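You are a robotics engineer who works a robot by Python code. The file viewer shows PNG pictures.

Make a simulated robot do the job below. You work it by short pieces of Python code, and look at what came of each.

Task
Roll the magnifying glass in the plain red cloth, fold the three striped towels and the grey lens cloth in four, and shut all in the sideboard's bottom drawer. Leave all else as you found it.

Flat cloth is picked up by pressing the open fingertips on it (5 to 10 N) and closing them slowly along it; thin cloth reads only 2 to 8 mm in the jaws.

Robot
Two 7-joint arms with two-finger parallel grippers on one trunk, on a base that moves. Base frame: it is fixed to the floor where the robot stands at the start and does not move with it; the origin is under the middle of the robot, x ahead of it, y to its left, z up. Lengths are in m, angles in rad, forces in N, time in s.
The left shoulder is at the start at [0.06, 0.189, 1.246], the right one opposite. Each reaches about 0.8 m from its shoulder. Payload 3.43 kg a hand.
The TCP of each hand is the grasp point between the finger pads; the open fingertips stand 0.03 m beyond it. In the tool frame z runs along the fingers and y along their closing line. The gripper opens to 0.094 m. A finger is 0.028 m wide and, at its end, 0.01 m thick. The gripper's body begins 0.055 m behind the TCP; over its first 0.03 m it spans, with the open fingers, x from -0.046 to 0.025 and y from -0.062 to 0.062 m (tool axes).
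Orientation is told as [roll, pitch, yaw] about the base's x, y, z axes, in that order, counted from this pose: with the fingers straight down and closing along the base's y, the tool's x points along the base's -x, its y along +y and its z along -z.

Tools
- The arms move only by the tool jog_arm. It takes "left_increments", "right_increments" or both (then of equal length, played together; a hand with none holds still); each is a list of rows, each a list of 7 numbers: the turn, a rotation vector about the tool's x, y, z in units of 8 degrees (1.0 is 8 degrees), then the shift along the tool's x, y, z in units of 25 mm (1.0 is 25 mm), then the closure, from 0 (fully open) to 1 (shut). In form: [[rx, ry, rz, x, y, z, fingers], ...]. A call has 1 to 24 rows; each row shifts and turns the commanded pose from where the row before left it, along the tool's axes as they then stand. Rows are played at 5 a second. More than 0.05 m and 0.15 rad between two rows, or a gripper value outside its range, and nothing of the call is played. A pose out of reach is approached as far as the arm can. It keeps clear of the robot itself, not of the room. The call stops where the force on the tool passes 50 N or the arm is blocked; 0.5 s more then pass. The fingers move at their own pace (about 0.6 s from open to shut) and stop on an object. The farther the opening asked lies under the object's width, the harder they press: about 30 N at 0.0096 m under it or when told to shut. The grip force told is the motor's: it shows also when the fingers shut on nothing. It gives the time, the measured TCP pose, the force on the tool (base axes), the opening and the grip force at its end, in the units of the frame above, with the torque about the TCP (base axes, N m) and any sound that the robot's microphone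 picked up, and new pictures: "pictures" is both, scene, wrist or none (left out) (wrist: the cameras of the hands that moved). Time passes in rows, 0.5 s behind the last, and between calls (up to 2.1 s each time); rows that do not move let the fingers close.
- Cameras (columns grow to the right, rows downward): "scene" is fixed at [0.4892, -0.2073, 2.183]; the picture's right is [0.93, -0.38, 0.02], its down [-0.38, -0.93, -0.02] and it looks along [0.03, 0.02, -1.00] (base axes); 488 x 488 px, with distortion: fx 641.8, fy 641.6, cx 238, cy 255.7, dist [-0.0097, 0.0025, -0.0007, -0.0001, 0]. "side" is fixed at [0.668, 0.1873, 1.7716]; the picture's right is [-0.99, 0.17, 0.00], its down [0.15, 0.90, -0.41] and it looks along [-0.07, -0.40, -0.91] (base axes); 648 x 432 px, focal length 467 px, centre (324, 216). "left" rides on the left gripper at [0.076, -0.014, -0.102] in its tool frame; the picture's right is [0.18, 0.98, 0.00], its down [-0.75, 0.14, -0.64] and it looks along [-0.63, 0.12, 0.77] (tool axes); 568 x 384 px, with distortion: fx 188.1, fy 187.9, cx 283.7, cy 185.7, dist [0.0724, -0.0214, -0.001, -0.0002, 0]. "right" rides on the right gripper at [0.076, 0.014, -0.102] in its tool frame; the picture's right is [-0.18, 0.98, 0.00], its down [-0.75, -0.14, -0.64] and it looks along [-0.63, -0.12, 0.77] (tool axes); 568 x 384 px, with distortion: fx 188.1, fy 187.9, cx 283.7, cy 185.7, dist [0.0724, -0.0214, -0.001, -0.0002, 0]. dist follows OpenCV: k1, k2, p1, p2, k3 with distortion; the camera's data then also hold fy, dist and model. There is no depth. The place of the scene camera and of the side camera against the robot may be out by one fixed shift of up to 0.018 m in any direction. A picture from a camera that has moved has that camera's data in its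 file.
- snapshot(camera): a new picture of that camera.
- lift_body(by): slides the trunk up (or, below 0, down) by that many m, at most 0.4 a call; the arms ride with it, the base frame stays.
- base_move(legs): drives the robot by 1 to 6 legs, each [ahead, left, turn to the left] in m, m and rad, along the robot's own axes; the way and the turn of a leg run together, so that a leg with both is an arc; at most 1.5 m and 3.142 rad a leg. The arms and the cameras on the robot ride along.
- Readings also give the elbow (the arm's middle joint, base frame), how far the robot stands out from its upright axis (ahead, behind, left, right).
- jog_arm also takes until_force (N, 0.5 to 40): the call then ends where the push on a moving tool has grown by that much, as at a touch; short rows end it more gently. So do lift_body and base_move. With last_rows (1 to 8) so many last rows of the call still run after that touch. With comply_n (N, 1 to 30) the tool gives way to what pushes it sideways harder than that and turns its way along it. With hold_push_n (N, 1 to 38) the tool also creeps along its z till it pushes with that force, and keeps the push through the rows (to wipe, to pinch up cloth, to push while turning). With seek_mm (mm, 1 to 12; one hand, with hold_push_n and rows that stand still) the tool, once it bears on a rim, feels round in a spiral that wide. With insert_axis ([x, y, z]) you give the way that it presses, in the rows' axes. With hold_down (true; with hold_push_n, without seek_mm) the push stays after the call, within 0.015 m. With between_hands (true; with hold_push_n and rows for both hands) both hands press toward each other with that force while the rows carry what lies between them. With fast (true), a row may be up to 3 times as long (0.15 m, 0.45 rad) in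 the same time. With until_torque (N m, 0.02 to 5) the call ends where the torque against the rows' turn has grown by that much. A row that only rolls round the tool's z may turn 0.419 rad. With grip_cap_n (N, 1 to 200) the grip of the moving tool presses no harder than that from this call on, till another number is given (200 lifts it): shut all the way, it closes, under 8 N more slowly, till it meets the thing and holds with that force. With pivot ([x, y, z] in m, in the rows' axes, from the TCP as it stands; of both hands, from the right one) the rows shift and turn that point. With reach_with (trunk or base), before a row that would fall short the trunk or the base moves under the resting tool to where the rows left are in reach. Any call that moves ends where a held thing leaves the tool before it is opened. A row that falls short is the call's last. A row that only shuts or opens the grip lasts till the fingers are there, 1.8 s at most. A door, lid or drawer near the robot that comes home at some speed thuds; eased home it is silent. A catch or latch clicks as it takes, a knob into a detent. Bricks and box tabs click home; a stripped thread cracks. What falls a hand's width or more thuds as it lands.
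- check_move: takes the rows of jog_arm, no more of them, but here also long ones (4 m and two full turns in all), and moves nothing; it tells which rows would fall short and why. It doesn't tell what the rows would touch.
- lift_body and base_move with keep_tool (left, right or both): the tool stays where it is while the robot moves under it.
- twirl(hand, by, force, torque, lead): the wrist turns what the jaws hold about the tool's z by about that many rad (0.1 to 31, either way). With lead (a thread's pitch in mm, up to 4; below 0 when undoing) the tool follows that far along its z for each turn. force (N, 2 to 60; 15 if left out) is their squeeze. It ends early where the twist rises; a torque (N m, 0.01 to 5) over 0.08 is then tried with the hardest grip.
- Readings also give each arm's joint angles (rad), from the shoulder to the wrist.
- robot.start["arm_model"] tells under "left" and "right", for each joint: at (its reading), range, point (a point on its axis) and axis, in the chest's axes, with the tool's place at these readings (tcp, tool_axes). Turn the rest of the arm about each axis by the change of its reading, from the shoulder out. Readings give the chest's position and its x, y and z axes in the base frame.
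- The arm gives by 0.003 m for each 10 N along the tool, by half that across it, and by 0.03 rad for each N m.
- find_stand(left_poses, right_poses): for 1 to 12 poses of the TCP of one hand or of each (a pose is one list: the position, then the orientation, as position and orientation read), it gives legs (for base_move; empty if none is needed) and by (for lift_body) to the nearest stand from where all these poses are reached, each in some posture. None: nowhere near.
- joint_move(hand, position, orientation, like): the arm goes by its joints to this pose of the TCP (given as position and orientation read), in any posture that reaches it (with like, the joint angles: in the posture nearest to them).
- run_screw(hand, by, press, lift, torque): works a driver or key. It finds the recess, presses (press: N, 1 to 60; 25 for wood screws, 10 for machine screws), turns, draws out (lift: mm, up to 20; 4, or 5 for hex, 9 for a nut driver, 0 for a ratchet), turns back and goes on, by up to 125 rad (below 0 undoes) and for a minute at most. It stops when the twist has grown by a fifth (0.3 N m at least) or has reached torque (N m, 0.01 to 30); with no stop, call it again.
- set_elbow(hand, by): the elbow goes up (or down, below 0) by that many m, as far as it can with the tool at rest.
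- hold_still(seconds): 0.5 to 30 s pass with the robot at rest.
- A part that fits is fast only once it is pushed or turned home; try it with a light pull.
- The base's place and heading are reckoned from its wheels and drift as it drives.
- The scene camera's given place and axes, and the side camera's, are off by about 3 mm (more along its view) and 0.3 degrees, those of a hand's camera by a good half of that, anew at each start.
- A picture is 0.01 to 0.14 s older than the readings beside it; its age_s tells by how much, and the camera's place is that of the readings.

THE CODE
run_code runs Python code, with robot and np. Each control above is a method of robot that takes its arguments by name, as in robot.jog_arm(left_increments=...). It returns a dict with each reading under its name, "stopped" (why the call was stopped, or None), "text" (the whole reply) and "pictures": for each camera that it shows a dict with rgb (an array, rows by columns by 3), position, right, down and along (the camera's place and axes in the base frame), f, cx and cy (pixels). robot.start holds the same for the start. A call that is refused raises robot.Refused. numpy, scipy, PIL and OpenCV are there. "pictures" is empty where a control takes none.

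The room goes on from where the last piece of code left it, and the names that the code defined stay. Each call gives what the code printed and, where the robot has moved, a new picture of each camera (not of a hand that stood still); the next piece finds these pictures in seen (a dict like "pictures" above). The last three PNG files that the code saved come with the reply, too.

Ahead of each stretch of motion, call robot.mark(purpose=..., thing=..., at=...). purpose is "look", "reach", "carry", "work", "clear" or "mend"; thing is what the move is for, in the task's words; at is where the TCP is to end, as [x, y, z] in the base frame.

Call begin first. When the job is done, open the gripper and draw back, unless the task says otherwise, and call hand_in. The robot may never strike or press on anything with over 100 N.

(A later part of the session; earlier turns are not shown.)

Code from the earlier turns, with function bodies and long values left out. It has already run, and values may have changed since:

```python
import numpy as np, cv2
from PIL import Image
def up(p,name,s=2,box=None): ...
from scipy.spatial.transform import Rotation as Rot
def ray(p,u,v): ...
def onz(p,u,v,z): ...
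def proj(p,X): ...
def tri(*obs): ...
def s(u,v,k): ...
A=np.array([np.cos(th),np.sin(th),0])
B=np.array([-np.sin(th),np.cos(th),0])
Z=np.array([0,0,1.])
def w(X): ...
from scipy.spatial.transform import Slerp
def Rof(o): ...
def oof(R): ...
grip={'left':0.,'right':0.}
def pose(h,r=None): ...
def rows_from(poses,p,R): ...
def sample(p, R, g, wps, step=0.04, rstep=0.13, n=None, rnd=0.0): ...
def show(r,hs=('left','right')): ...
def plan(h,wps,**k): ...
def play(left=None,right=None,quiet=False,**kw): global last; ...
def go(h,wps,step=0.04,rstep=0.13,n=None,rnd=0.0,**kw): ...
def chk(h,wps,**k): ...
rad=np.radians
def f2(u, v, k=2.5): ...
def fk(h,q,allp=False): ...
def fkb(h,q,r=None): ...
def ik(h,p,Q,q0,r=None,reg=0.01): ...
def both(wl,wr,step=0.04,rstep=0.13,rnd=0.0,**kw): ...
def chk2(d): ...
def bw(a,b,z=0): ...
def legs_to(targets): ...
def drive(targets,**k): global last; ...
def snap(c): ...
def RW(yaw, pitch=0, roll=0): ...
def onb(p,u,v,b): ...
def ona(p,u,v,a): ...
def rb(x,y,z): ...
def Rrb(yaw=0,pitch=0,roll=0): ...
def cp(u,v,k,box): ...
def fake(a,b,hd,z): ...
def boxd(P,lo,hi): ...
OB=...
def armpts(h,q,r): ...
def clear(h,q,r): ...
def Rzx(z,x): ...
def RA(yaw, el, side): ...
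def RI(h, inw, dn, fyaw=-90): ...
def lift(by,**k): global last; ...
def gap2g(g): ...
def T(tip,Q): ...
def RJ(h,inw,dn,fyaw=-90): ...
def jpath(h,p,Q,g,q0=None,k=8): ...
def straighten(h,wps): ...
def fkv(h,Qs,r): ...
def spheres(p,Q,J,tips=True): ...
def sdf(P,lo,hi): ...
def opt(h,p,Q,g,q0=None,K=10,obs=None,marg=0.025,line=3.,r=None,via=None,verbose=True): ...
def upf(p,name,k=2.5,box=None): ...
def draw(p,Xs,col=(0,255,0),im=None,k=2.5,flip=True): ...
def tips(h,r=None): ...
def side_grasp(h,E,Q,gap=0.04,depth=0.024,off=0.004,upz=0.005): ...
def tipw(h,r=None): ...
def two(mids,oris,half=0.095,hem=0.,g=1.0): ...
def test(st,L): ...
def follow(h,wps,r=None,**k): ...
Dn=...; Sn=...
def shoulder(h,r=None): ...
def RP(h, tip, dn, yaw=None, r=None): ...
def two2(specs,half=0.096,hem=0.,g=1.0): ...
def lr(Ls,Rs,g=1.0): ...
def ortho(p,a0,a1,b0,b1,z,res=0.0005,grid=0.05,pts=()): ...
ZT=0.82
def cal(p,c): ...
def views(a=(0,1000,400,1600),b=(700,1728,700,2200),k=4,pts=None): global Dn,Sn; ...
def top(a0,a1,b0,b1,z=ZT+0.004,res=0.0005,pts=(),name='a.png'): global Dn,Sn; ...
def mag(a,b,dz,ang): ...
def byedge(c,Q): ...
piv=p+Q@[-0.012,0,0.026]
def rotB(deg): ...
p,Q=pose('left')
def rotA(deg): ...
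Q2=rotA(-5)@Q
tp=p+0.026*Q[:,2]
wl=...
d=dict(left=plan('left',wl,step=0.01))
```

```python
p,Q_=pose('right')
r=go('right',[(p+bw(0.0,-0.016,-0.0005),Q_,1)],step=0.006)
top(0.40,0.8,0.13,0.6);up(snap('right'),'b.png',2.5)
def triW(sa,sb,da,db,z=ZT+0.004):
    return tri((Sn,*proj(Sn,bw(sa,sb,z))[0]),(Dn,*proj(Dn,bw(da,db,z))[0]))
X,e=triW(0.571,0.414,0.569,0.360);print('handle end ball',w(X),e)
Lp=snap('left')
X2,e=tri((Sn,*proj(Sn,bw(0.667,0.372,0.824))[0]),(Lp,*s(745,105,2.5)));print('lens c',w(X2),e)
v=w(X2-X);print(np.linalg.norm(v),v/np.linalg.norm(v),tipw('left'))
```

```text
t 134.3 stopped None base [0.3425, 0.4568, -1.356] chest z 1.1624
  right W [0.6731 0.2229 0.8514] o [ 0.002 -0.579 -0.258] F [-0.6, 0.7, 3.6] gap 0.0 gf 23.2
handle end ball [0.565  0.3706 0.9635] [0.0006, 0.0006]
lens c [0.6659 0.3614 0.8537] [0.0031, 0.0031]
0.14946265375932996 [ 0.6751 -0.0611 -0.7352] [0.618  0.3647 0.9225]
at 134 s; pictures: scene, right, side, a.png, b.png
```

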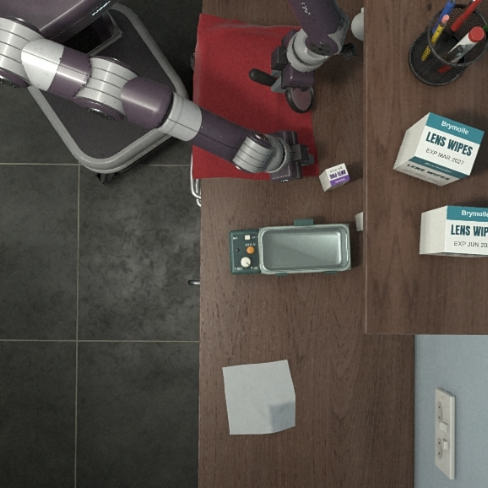

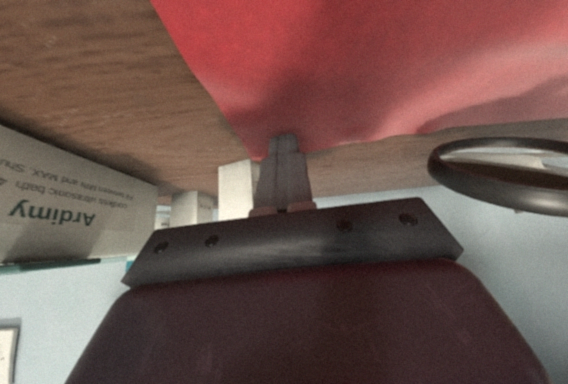

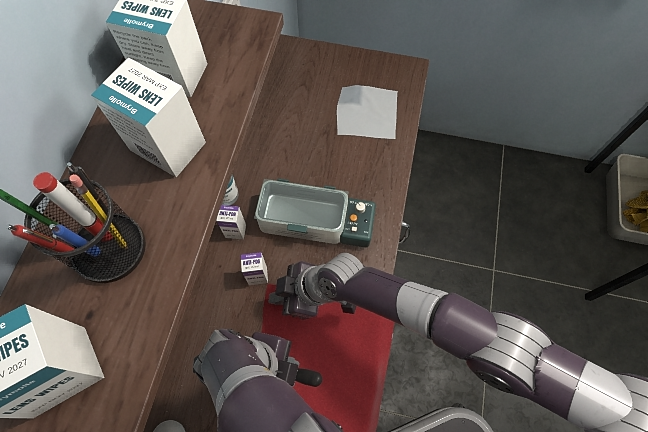

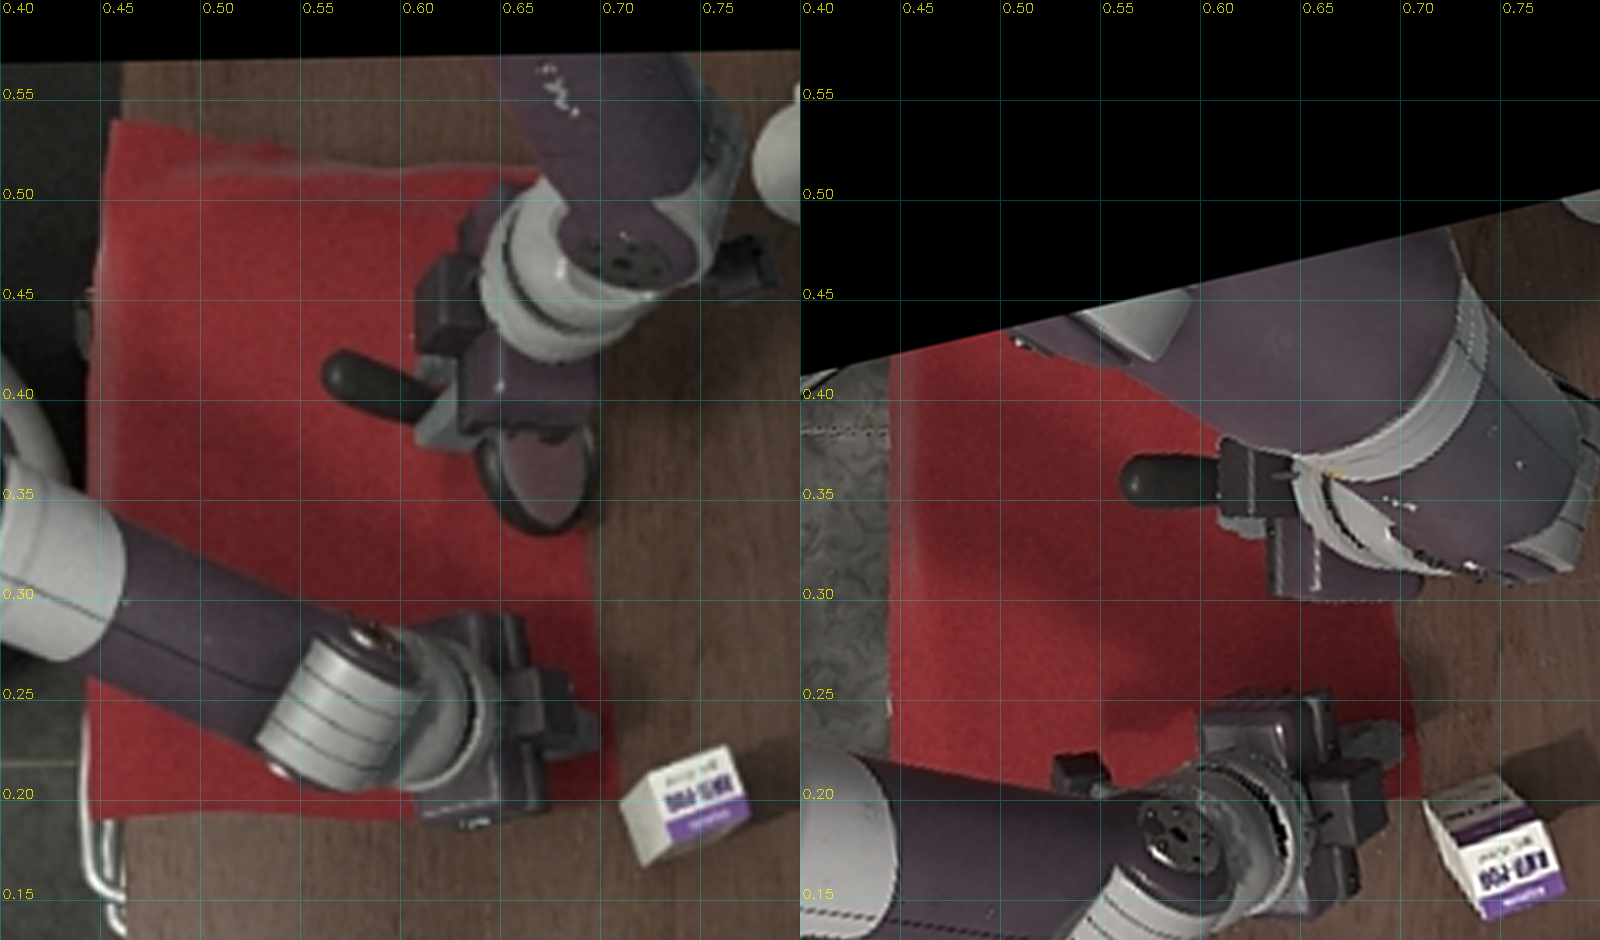

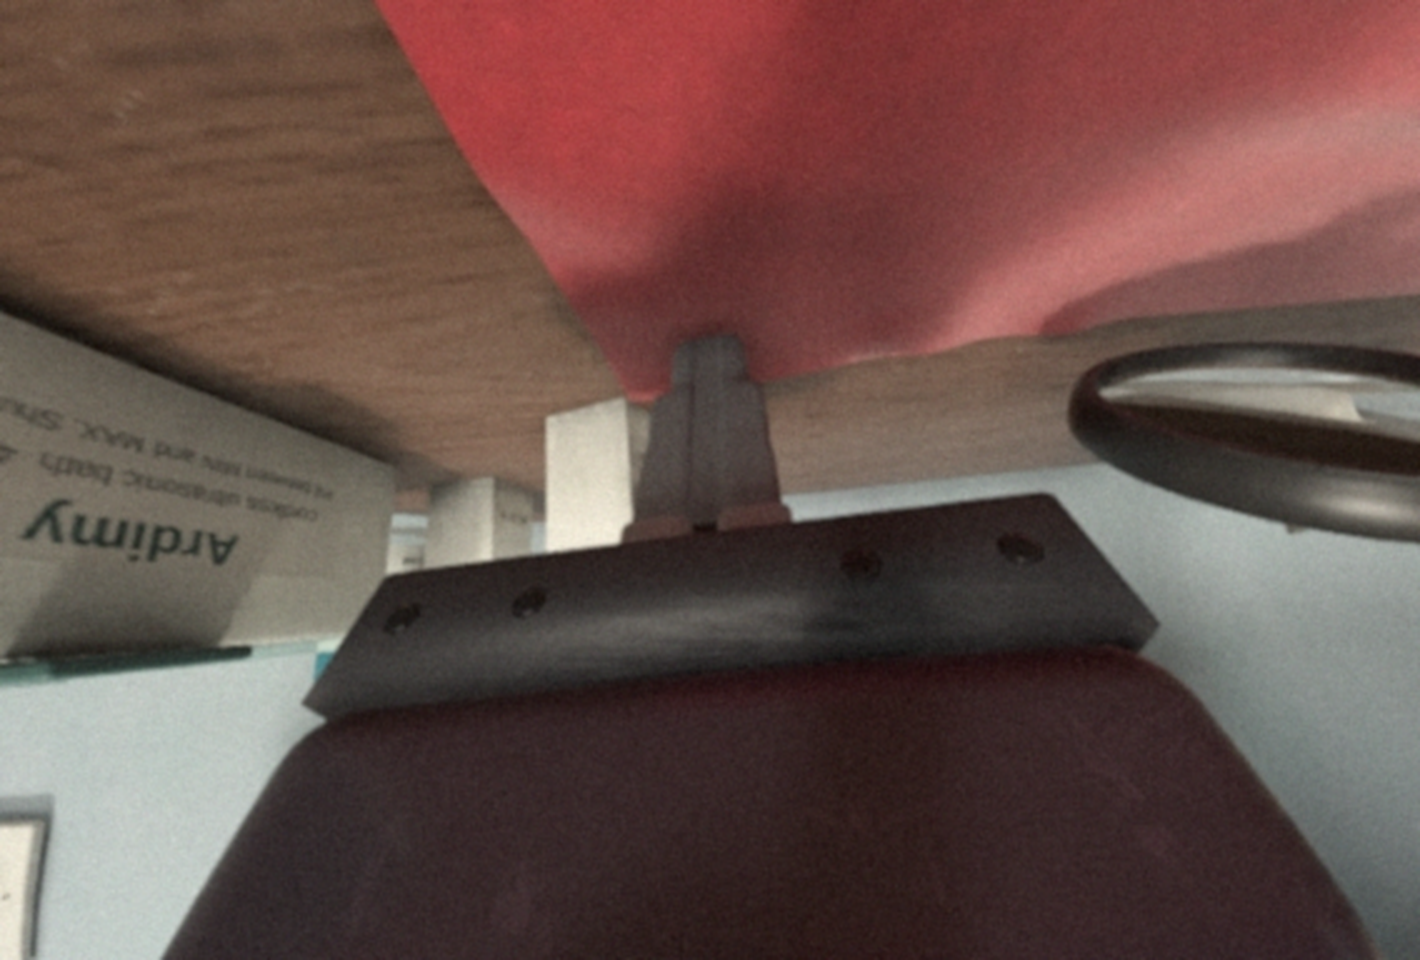

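```python
QRf=RW(0,-14)
p,Q_=pose('right')
wr=[(p+bw(-0.01,0,0.025),Q_,0.9),(T((0.483,0.182,0.865),QRf),QRf,gap2g(0.036))]
follow('right',wr,step=0.02,rnd=0.015)
robot.mark(purpose='carry',thing='magnifying glass',at=bw(0.545,0.34,0.855).tolist())
p,Q=pose('left');t0_=tipw('left')
wl=[(T(t0_+[-0.012,0,0.014],Q),Q,1),(T(t0_+[-0.035,-0.012,0.012],Q),Q,1)]
d=both(wl,wr,step=0.025,rnd=0.01)
if chk2(d):
    r=play(**d)
    Qe=RW(182,-15,0);Qe=rotA(-1.5)@Qe
    sl=Slerp([0,1],Rot.from_matrix([Q,Qe]));wl=[]
    L_=0.1175;d0=np.arcsin(0.093/L_)
    for t in np.linspace(0,1,7):
        dl=d0*(1-t);Qt=sl(t).as_matrix()
        wl.append((T((0.655-L_*np.cos(dl),0.343-0.005*t,0.8235+L_*np.sin(dl)+0.004*t),Qt),Qt,1))
    d=dict(left=plan('left',wl,step=0.009))
    if chk2(d):
        r=play(**d,pictures='wrist');top(0.40,0.8,0.13,0.6);print(tipw('left'))
```

```text
right end [-0.47  1.01 -0.01  1.59  0.34  0.35 -0.79] max step 0.18 {}
9 every row is in reach
t 136.6 stopped None base [0.3425, 0.4568, -1.356] chest z 1.1624
  left W [0.5911 0.3557 0.9631] o [ 0.092 -0.265  2.716] F [-0.1, 0.0, -1.5] gap 0.0204 gf 29.1
  right W [0.4742 0.1834 0.8934] o [-0.005 -0.252 -0.397] F [-0.3, 0.0, 0.5] gap 0.036 gf 0.2
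14 every row is in reach
t 139.8 stopped None base [0.3425, 0.4568, -1.356] chest z 1.1624
  left W [0.5442 0.3387 0.8566] o [ 0.028 -0.269  2.773] F [0.2, 0.7, -0.2] gap 0.0202 gf 28.9
[0.5362 0.3377 0.8277]
at 140 s; pictures: scene, right, left, side, a.png
```

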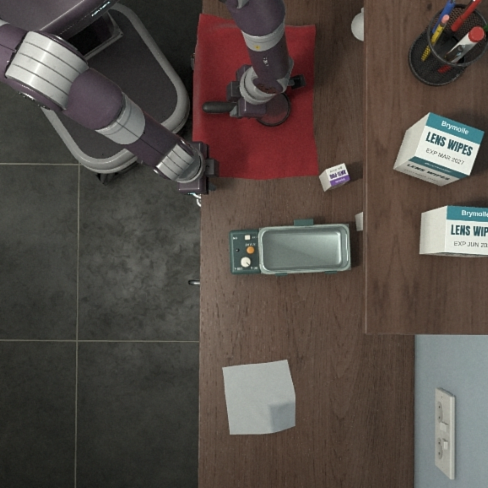

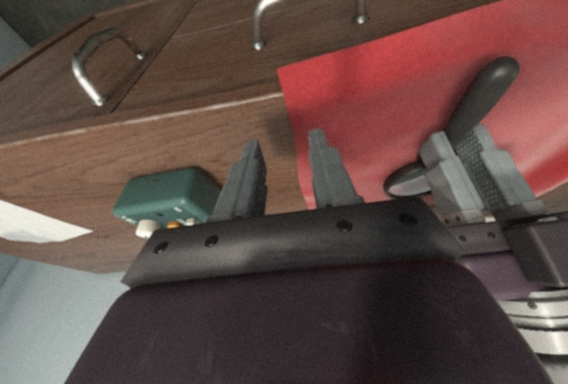

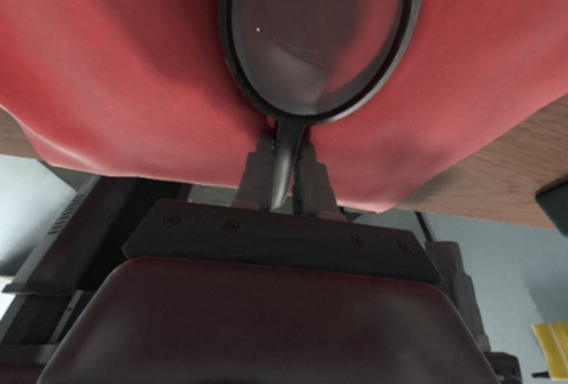

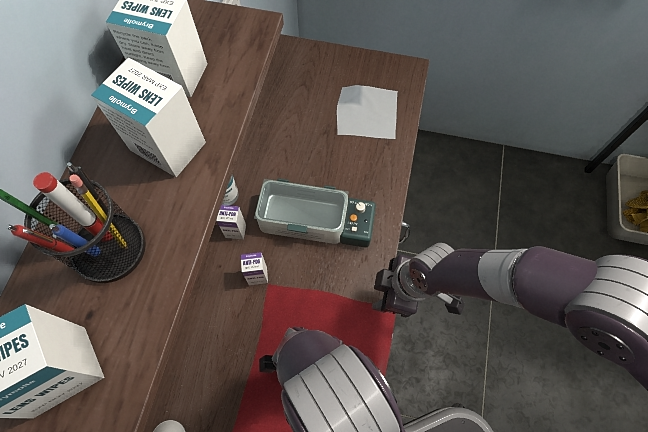

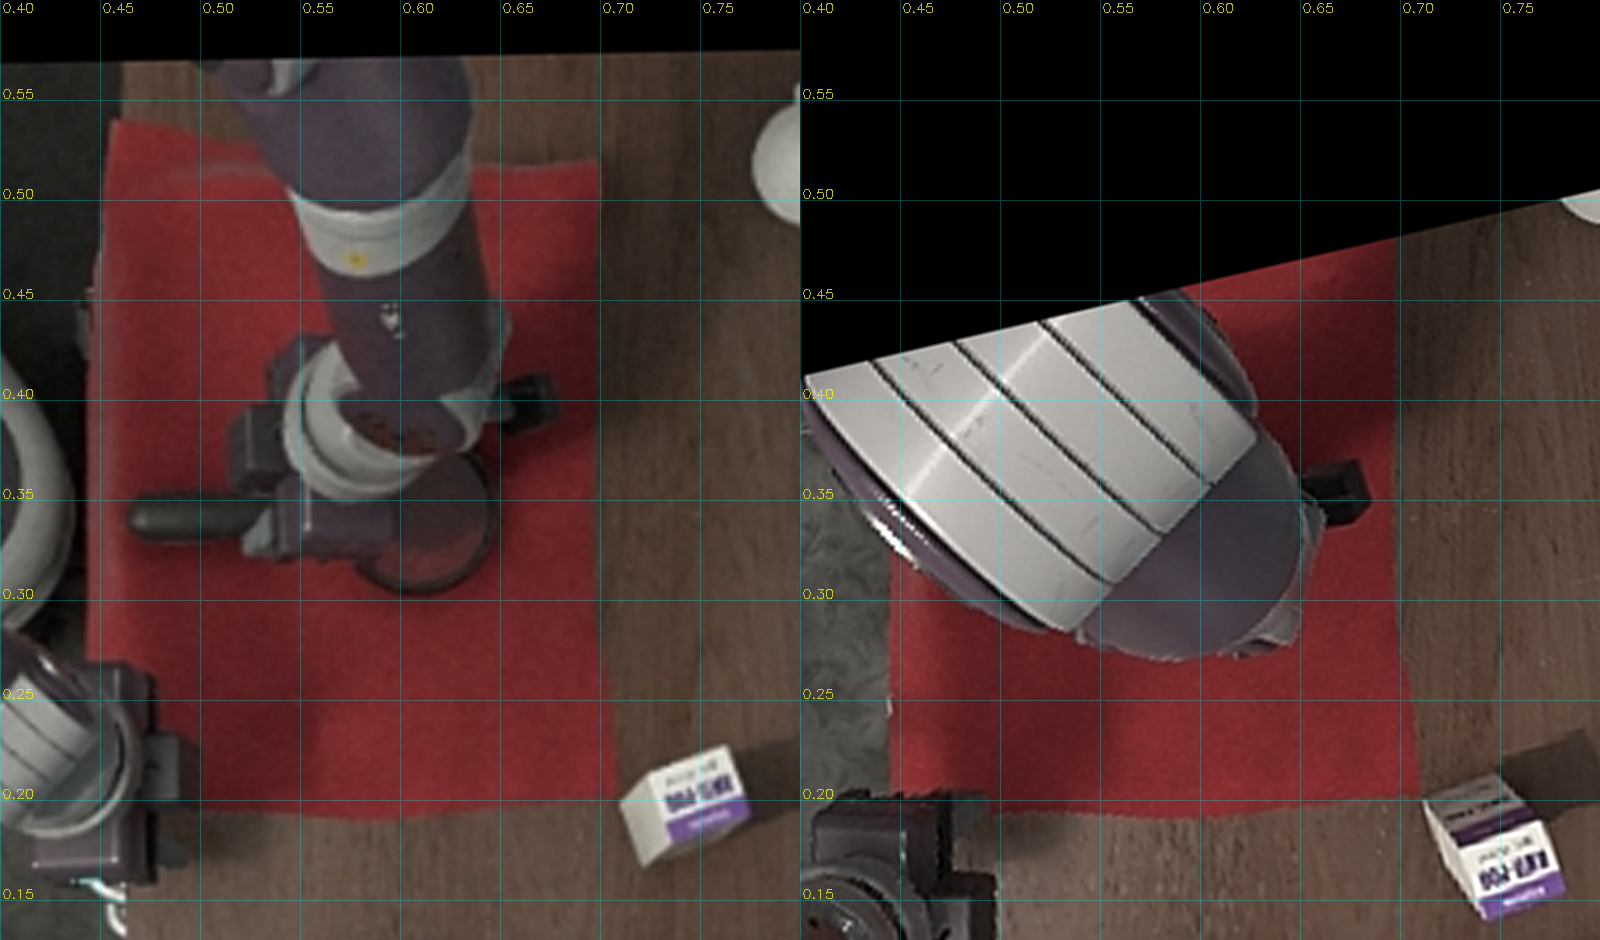

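```python
p,Q=pose('left');p1=p+bw(0.011,0,-0.002);g=gap2g(0.04)
r=play(left=plan('left',[(p1,Q,1)],n=3)+[[0,0,0,0,0,0,g]],quiet=True)
r=go('left',[(p1+Z*0.04,Q,g)],step=0.02,quiet=True)
QLf=RW(-6,-14)
wl=opt('left',T((0.672,0.196,0.862),QLf),QLf,gap2g(0.036),q0=[0,1.1,0.2,1.3,0,0.4,0.7],via=bw(0.66,0.3,0.91),obs=['sb','shelf'],marg=0.03,K=12)
print(np.array([np.r_[w(x[0]),w(x[1][:,2]),w(x[1][:,0])] for x in wl]).round(2))
d=dict(left=plan('left',wl,step=0.03,rstep=0.14));chk2(d)
top(0.40,0.8,0.13,0.6)
```

```text
left end [-0.    1.17 -0.14  1.42 -0.36  0.56  1.15] err 0.0 off line 0.012 clear {'sb': 0.038}
[[ 0.57  0.33  0.9  -0.2  -0.15 -0.97  0.93  0.27 -0.24]
 [ 0.6   0.32  0.9  -0.12 -0.22 -0.97  0.84  0.49 -0.22]
 [ 0.62  0.32  0.9  -0.03 -0.27 -0.96  0.69  0.69 -0.21]
 [ 0.64  0.31  0.9   0.07 -0.29 -0.96  0.5   0.84 -0.22]
 [ 0.65  0.3   0.9   0.15 -0.28 -0.95  0.28  0.93 -0.23]
 [ 0.66  0.29  0.9   0.23 -0.25 -0.94  0.04  0.97 -0.25]
 [ 0.67  0.28  0.9   0.29 -0.21 -0.93 -0.2   0.94 -0.28]
 [ 0.68  0.27  0.9   0.33 -0.16 -0.93 -0.42  0.86 -0.3 ]
 [ 0.68  0.25  0.9   0.35 -0.12 -0.93 -0.62  0.72 -0.32]
 [ 0.68  0.24  0.9   0.34 -0.07 -0.94 -0.78  0.54 -0.32]
 [ 0.67  0.22  0.89  0.3  -0.04 -0.95 -0.9   0.33 -0.3 ]
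 [ 0.66  0.2   0.89  0.24 -0.03 -0.97 -0.96  0.1  -0.24]]
22 every row is in reach
at 142 s; pictures: scene, left, side, a.png
```

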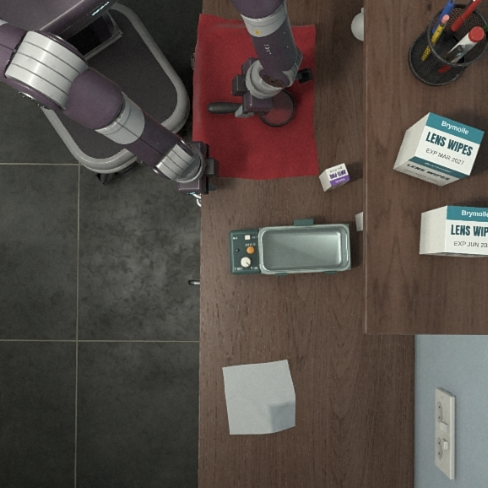

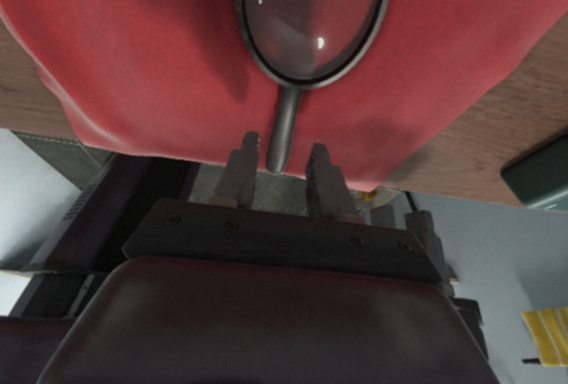

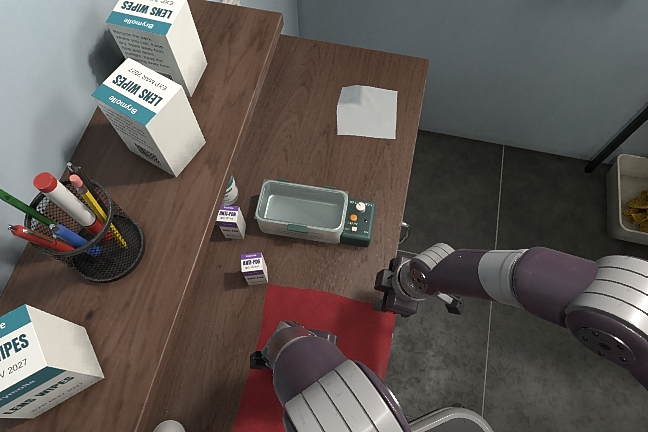

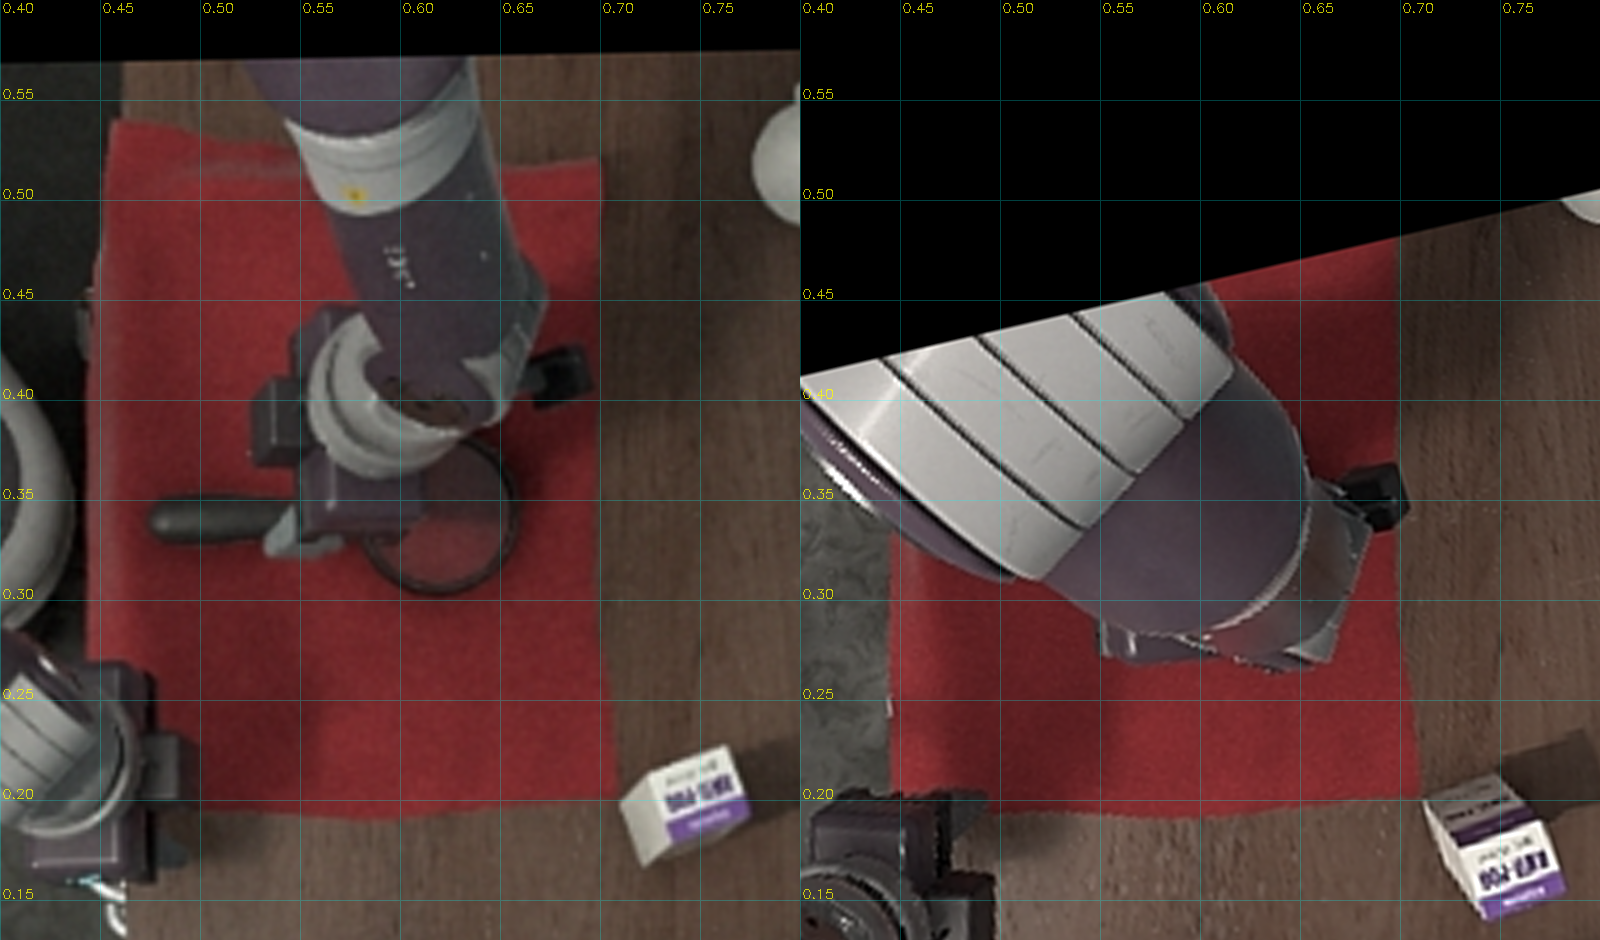

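```python
OB['box']=([0.712,0.165,0.8],[0.76,0.213,0.908]);OB['cleaner']=([0.522,-0.005,0.8],[0.77,0.105,0.9])
wl=opt('left',T((0.668,0.198,0.85),QLf),QLf,gap2g(0.036),q0=[0,1.1,0.2,1.3,0,0.4,0.7],via=bw(0.635,0.29,0.905),obs=['sb','shelf','box'],marg=0.02,K=12)
wr=[(T((0.486,0.193,0.85),QRf),QRf,gap2g(0.036))]
d=both(wl,wr,step=0.03,rstep=0.14)
if chk2(d):
    robot.mark(purpose='reach',thing='red cloth',at=wl[-1][0].tolist())
    r=play(**d,pictures='wrist')
    def wview(r,extra=()):
        ims=[draw(r['pictures'][h],tips(h,r)+list(extra),k=3,flip=False)[100:700,400:1300] for h in('right','left') if h in r['pictures']]
        Image.fromarray(np.hstack(ims)).save('c.png')
    wview(r)
    Image.fromarray(np.hstack([ortho(r['pictures'][h],0.42,0.75,0.12,0.4,0.82) for h in('right','left')])).save('b.png')
```

```text
left end [-0.01  1.19 -0.14  1.43 -0.38  0.53  1.18] err 0.0 off line 0.012 clear {'sb': 0.027, 'box': 0.03}
22 every row is in reach
t 146.9 stopped None base [0.3425, 0.4568, -1.356] chest z 1.1624
  left W [0.6604 0.1985 0.8787] o [ 0.003 -0.241 -0.508] F [0.2, 0.6, 0.4] gap 0.0372 gf 0.0
  right W [0.4777 0.1939 0.8795] o [ 0.    -0.242 -0.398] F [-0.4, 0.1, 0.1] gap 0.036 gf 0.1
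at 147 s; pictures: scene, right, left, side, c.png, b.png
```

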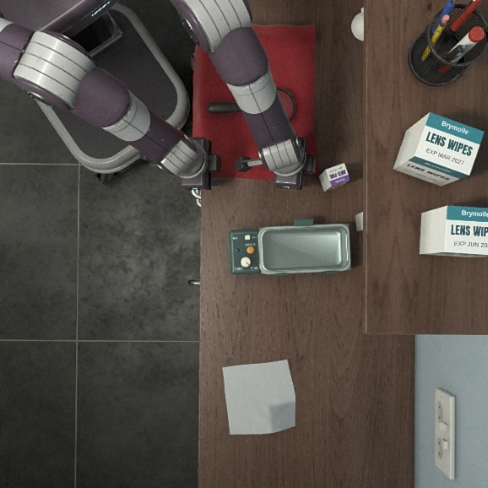

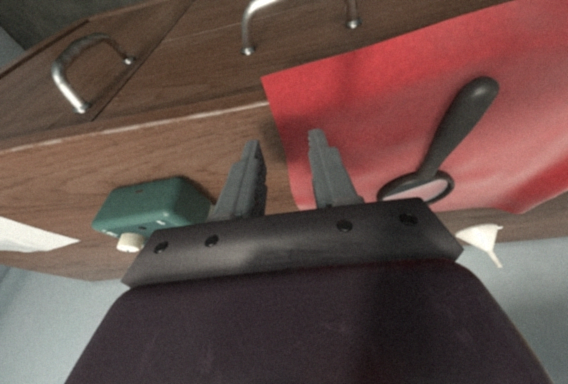

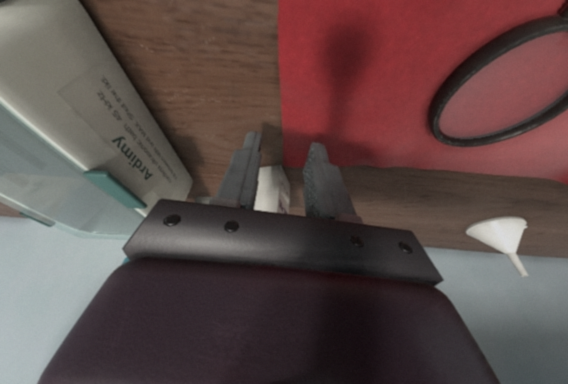

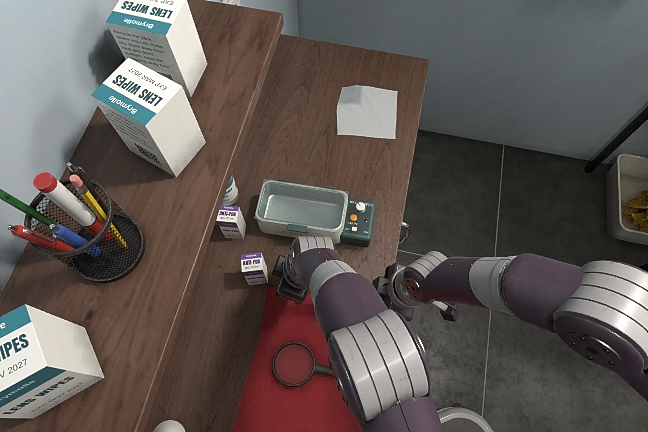

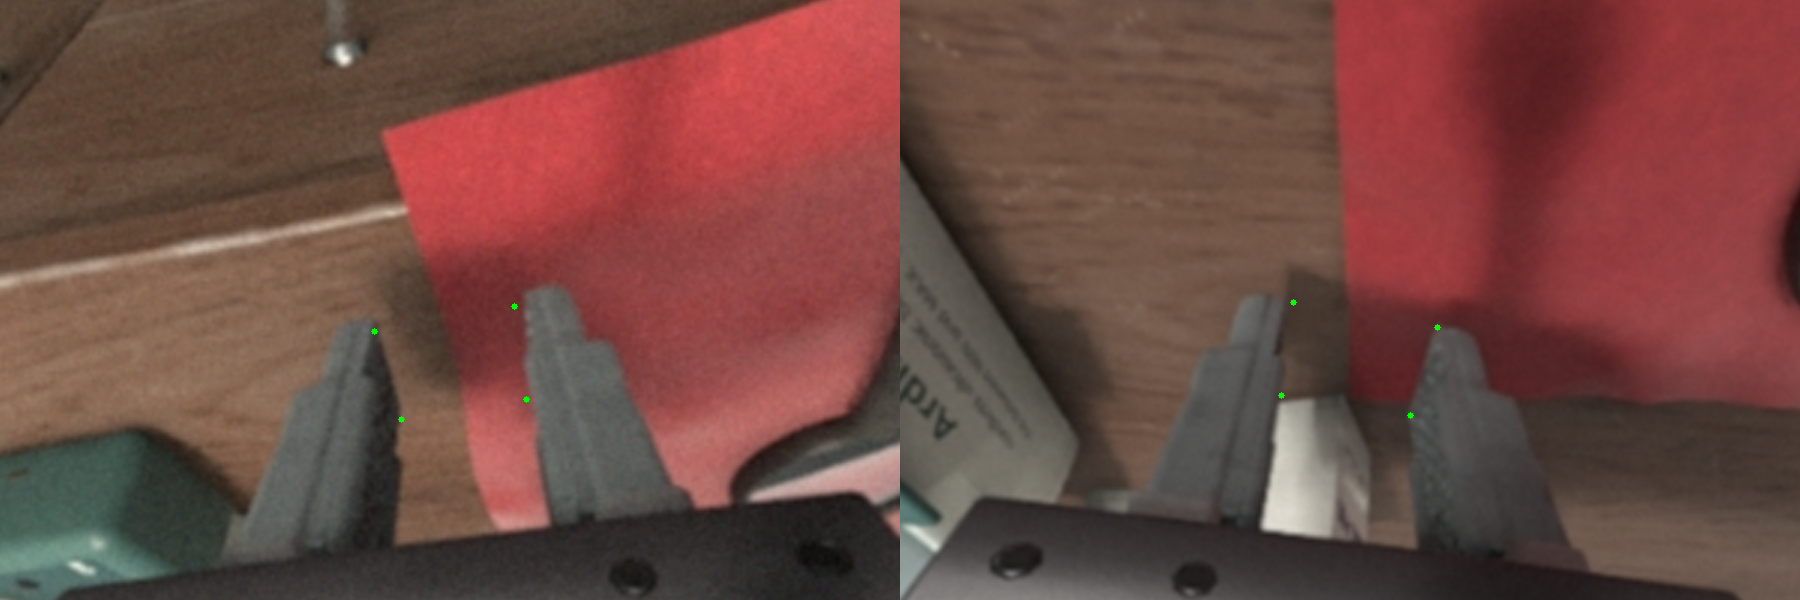

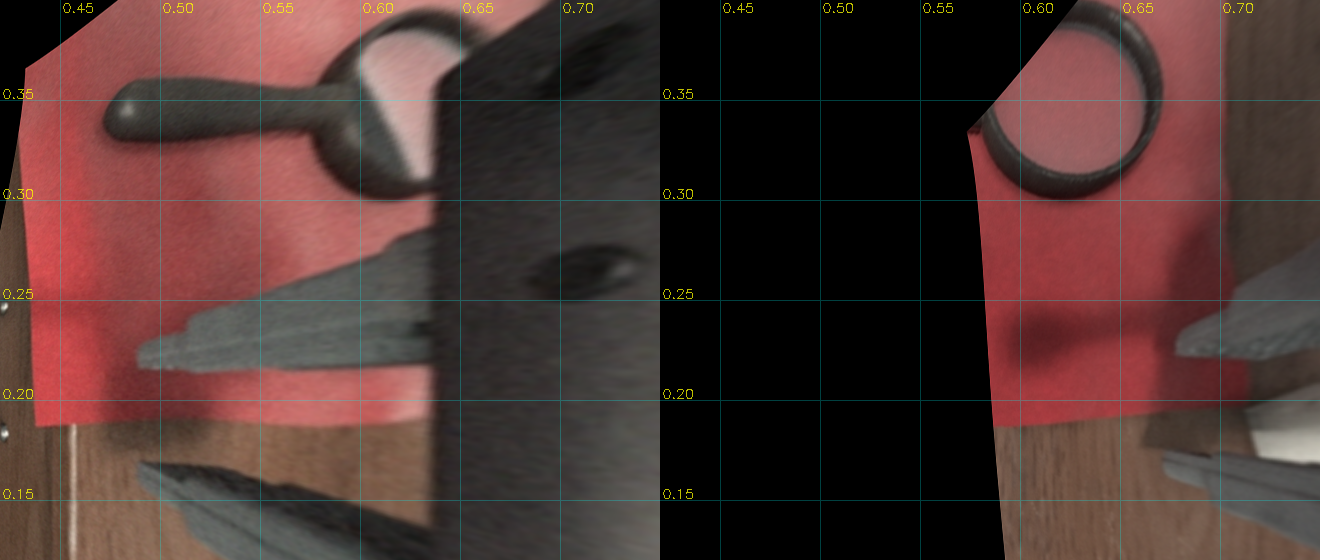

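```python
g=gap2g(0.036);zt=0.8208
tl=np.array([0.668,0.193+0.014,zt]);tr=np.array([0.486,0.189+0.014,zt])
d=both([(T(tl+Z*0.008,QLf),QLf,g),(T(tl,QLf),QLf,g)],[(T(tr+Z*0.008,QRf),QRf,g),(T(tr,QRf),QRf,g)],step=0.006)
r=play(**d,pictures='wrist');wview(r)
```

```text
t 148.4 stopped None base [0.3425, 0.4568, -1.356] chest z 1.1626
  left W [0.6608 0.2075 0.8515] o [ 0.005 -0.25  -0.499] F [1.0, 0.1, 3.2] gap 0.037 gf 0.1
  right W [0.4792 0.2027 0.852 ] o [ 0.002 -0.242 -0.399] F [-0.1, 0.3, 4.7] gap 0.036 gf 0.0
at 148 s; pictures: scene, right, left, side, c.png
```

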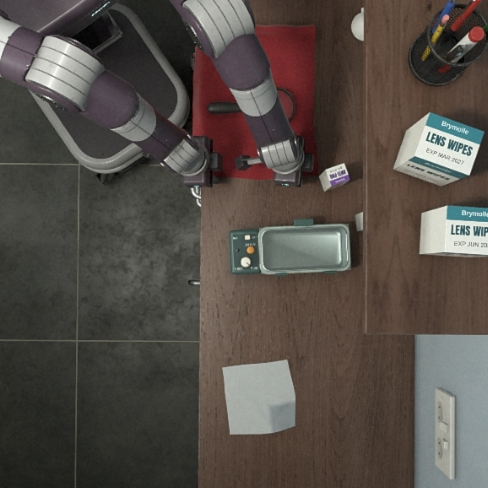

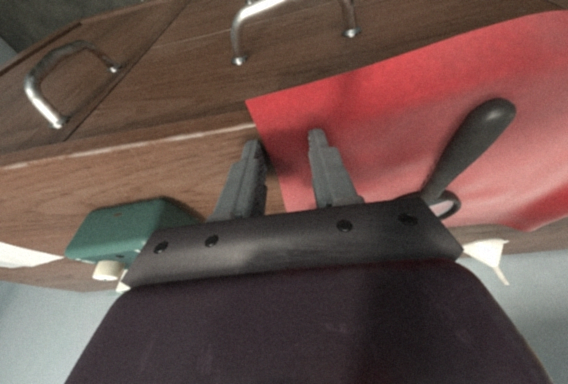

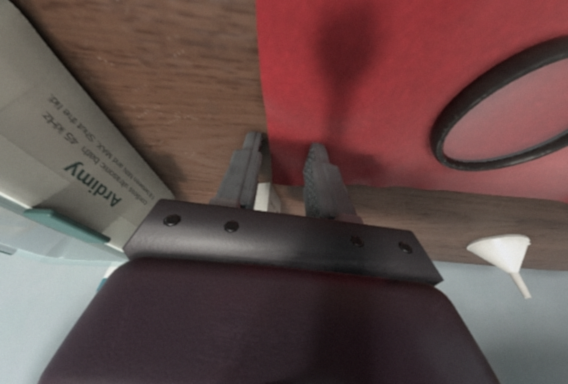

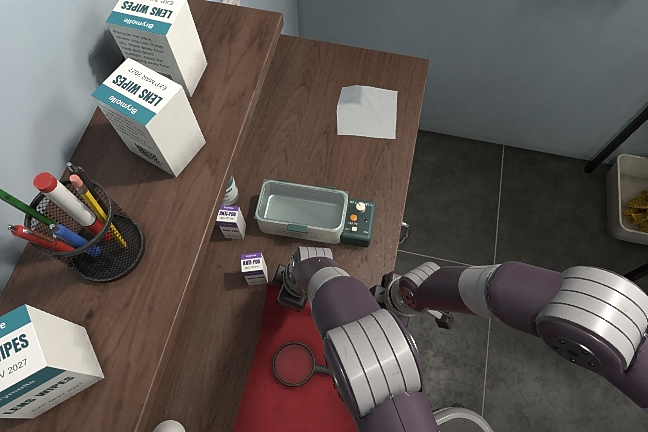

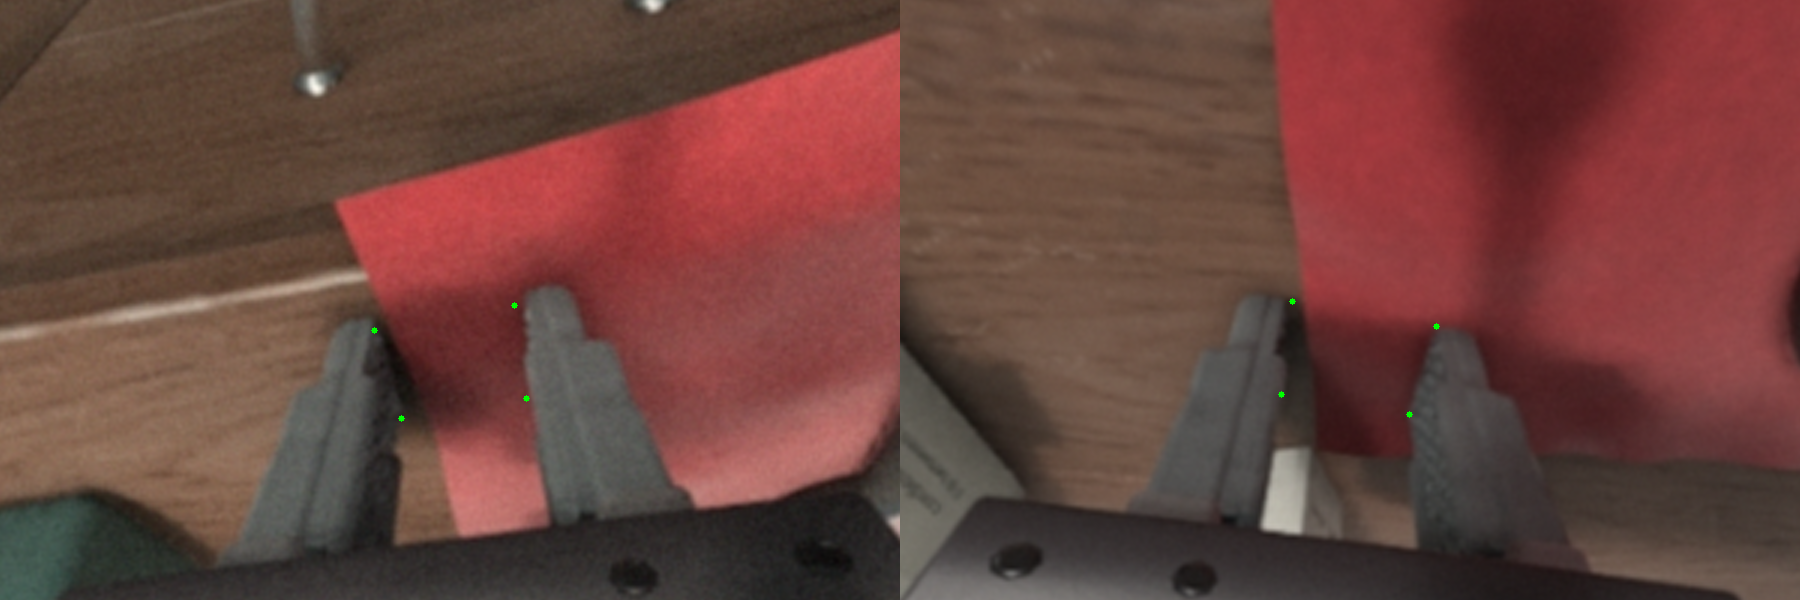

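```python
def pinch_rows(h,shift,dz,n=8):
    p,Q=pose(h);g0=grip[h];L=[(p-Z*dz,Q,g0)]
    for i in range(1,n+1): L.append((p-Z*dz+shift*i/n,Q,g0+(1-g0)*i/n))
    L.append(L[-1]);return rows_from(L,p,Q)
r=play(left=pinch_rows('left',bw(0.001,0.012),0.0012),right=pinch_rows('right',bw(0,0.012),0.0007),pictures='wrist');wview(r)
```

```text
t 150.9 stopped None base [0.3425, 0.4568, -1.356] chest z 1.1624
  left W [0.6617 0.2183 0.8515] o [-0.005 -0.248 -0.498] F [-0.6, -0.8, 6.2] gap 0.0019 gf 30.4
  right W [0.479  0.214  0.8521] o [ 0.002 -0.244 -0.401] F [-1.0, -1.6, 6.9] gap 0.0024 gf 5.0
at 151 s; pictures: scene, right, left, side, c.png
```

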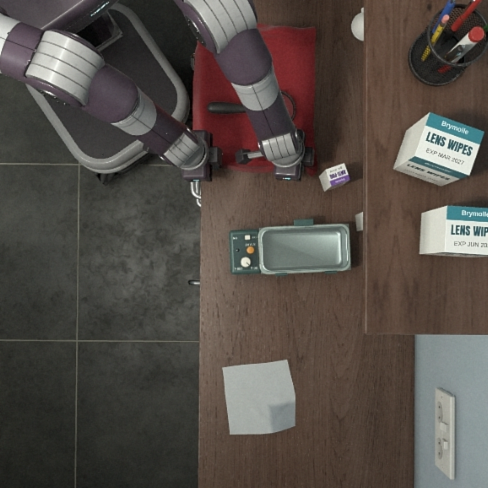

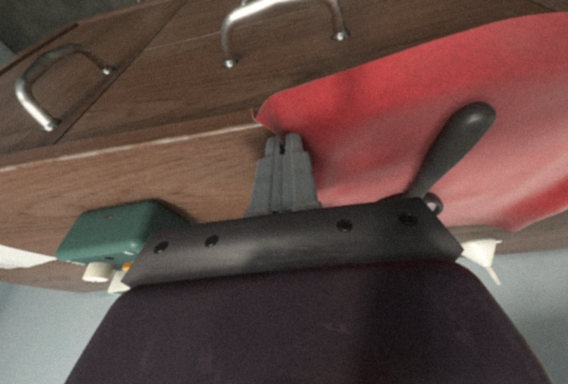

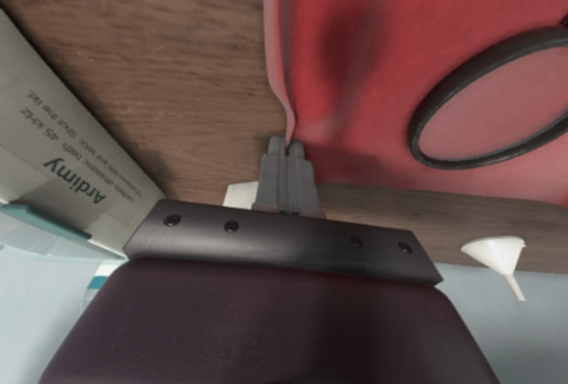

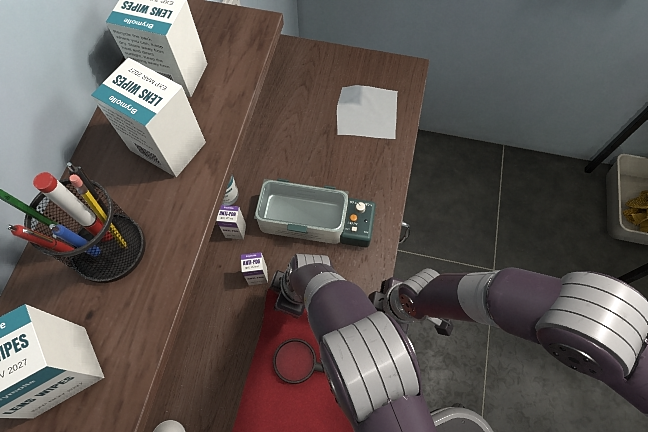

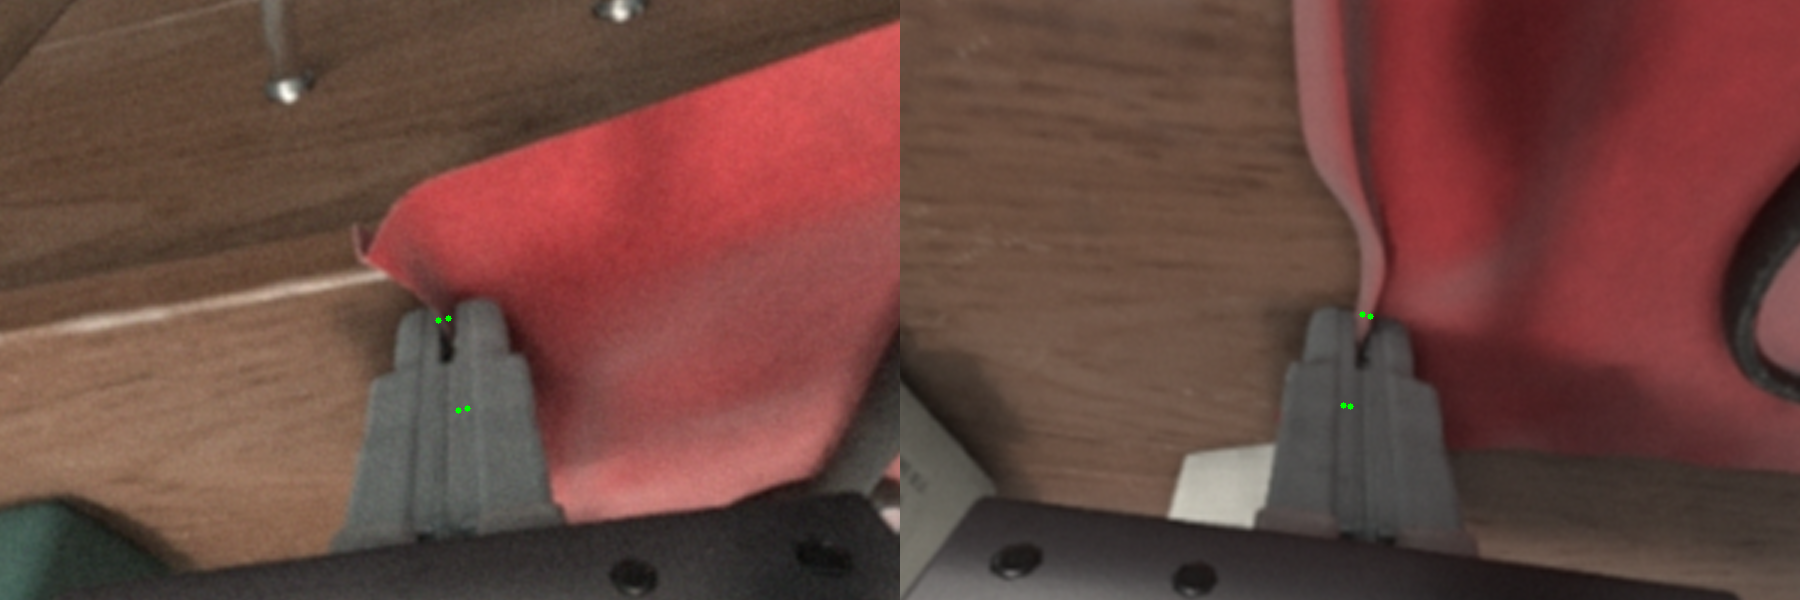

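```python
arc=[(0.226,0.842,0),(0.256,0.874,6),(0.30,0.886,15),(0.338,0.872,25),(0.362,0.850,34)]
wl=[];wr=[]
for b_,z_,l_ in arc:
    Ql=rotA(-l_)@QLf;Qr=rotA(-l_)@QRf
    wl.append((T((0.668,b_+0.002,z_),Ql),Ql,1));wr.append((T((0.486,b_,z_+0.002),Qr),Qr,1))
print(w(Ql[:,2]));follow('left',wl,step=0.02);follow('right',wr,step=0.02)
d=both(wl,wr,step=0.014,rstep=0.08,rnd=0.01)
if chk2(d):
    robot.mark(purpose='work',thing='red cloth over the magnifying glass',at=wl[-1][0].tolist())
    r=play(**d,pictures='wrist');wview(r);top(0.40,0.8,0.13,0.6)
```

```text
[ 0.2406 -0.5635 -0.7903]
left end [ 0.57  1.01 -0.03  2.22 -0.73 -0.7   1.08] max step 0.31 {'box': 0.041}
right end [-1.18  0.79  0.57  1.35 -1.2   0.68  1.21] max step 0.38 {}
15 every row is in reach
t 154.4 stopped None base [0.3425, 0.4568, -1.356] chest z 1.1625
  left W [0.6617 0.3824 0.8716] o [-0.611 -0.255 -0.344] F [0.4, 0.5, 1.4] gap 0.0019 gf 30.5
  right W [0.4792 0.379  0.8742] o [-0.6   -0.199 -0.262] F [-0.5, -0.4, 0.8] gap 0.0024 gf 4.4
at 156 s; pictures: scene, right, left, side, c.png, a.png
```

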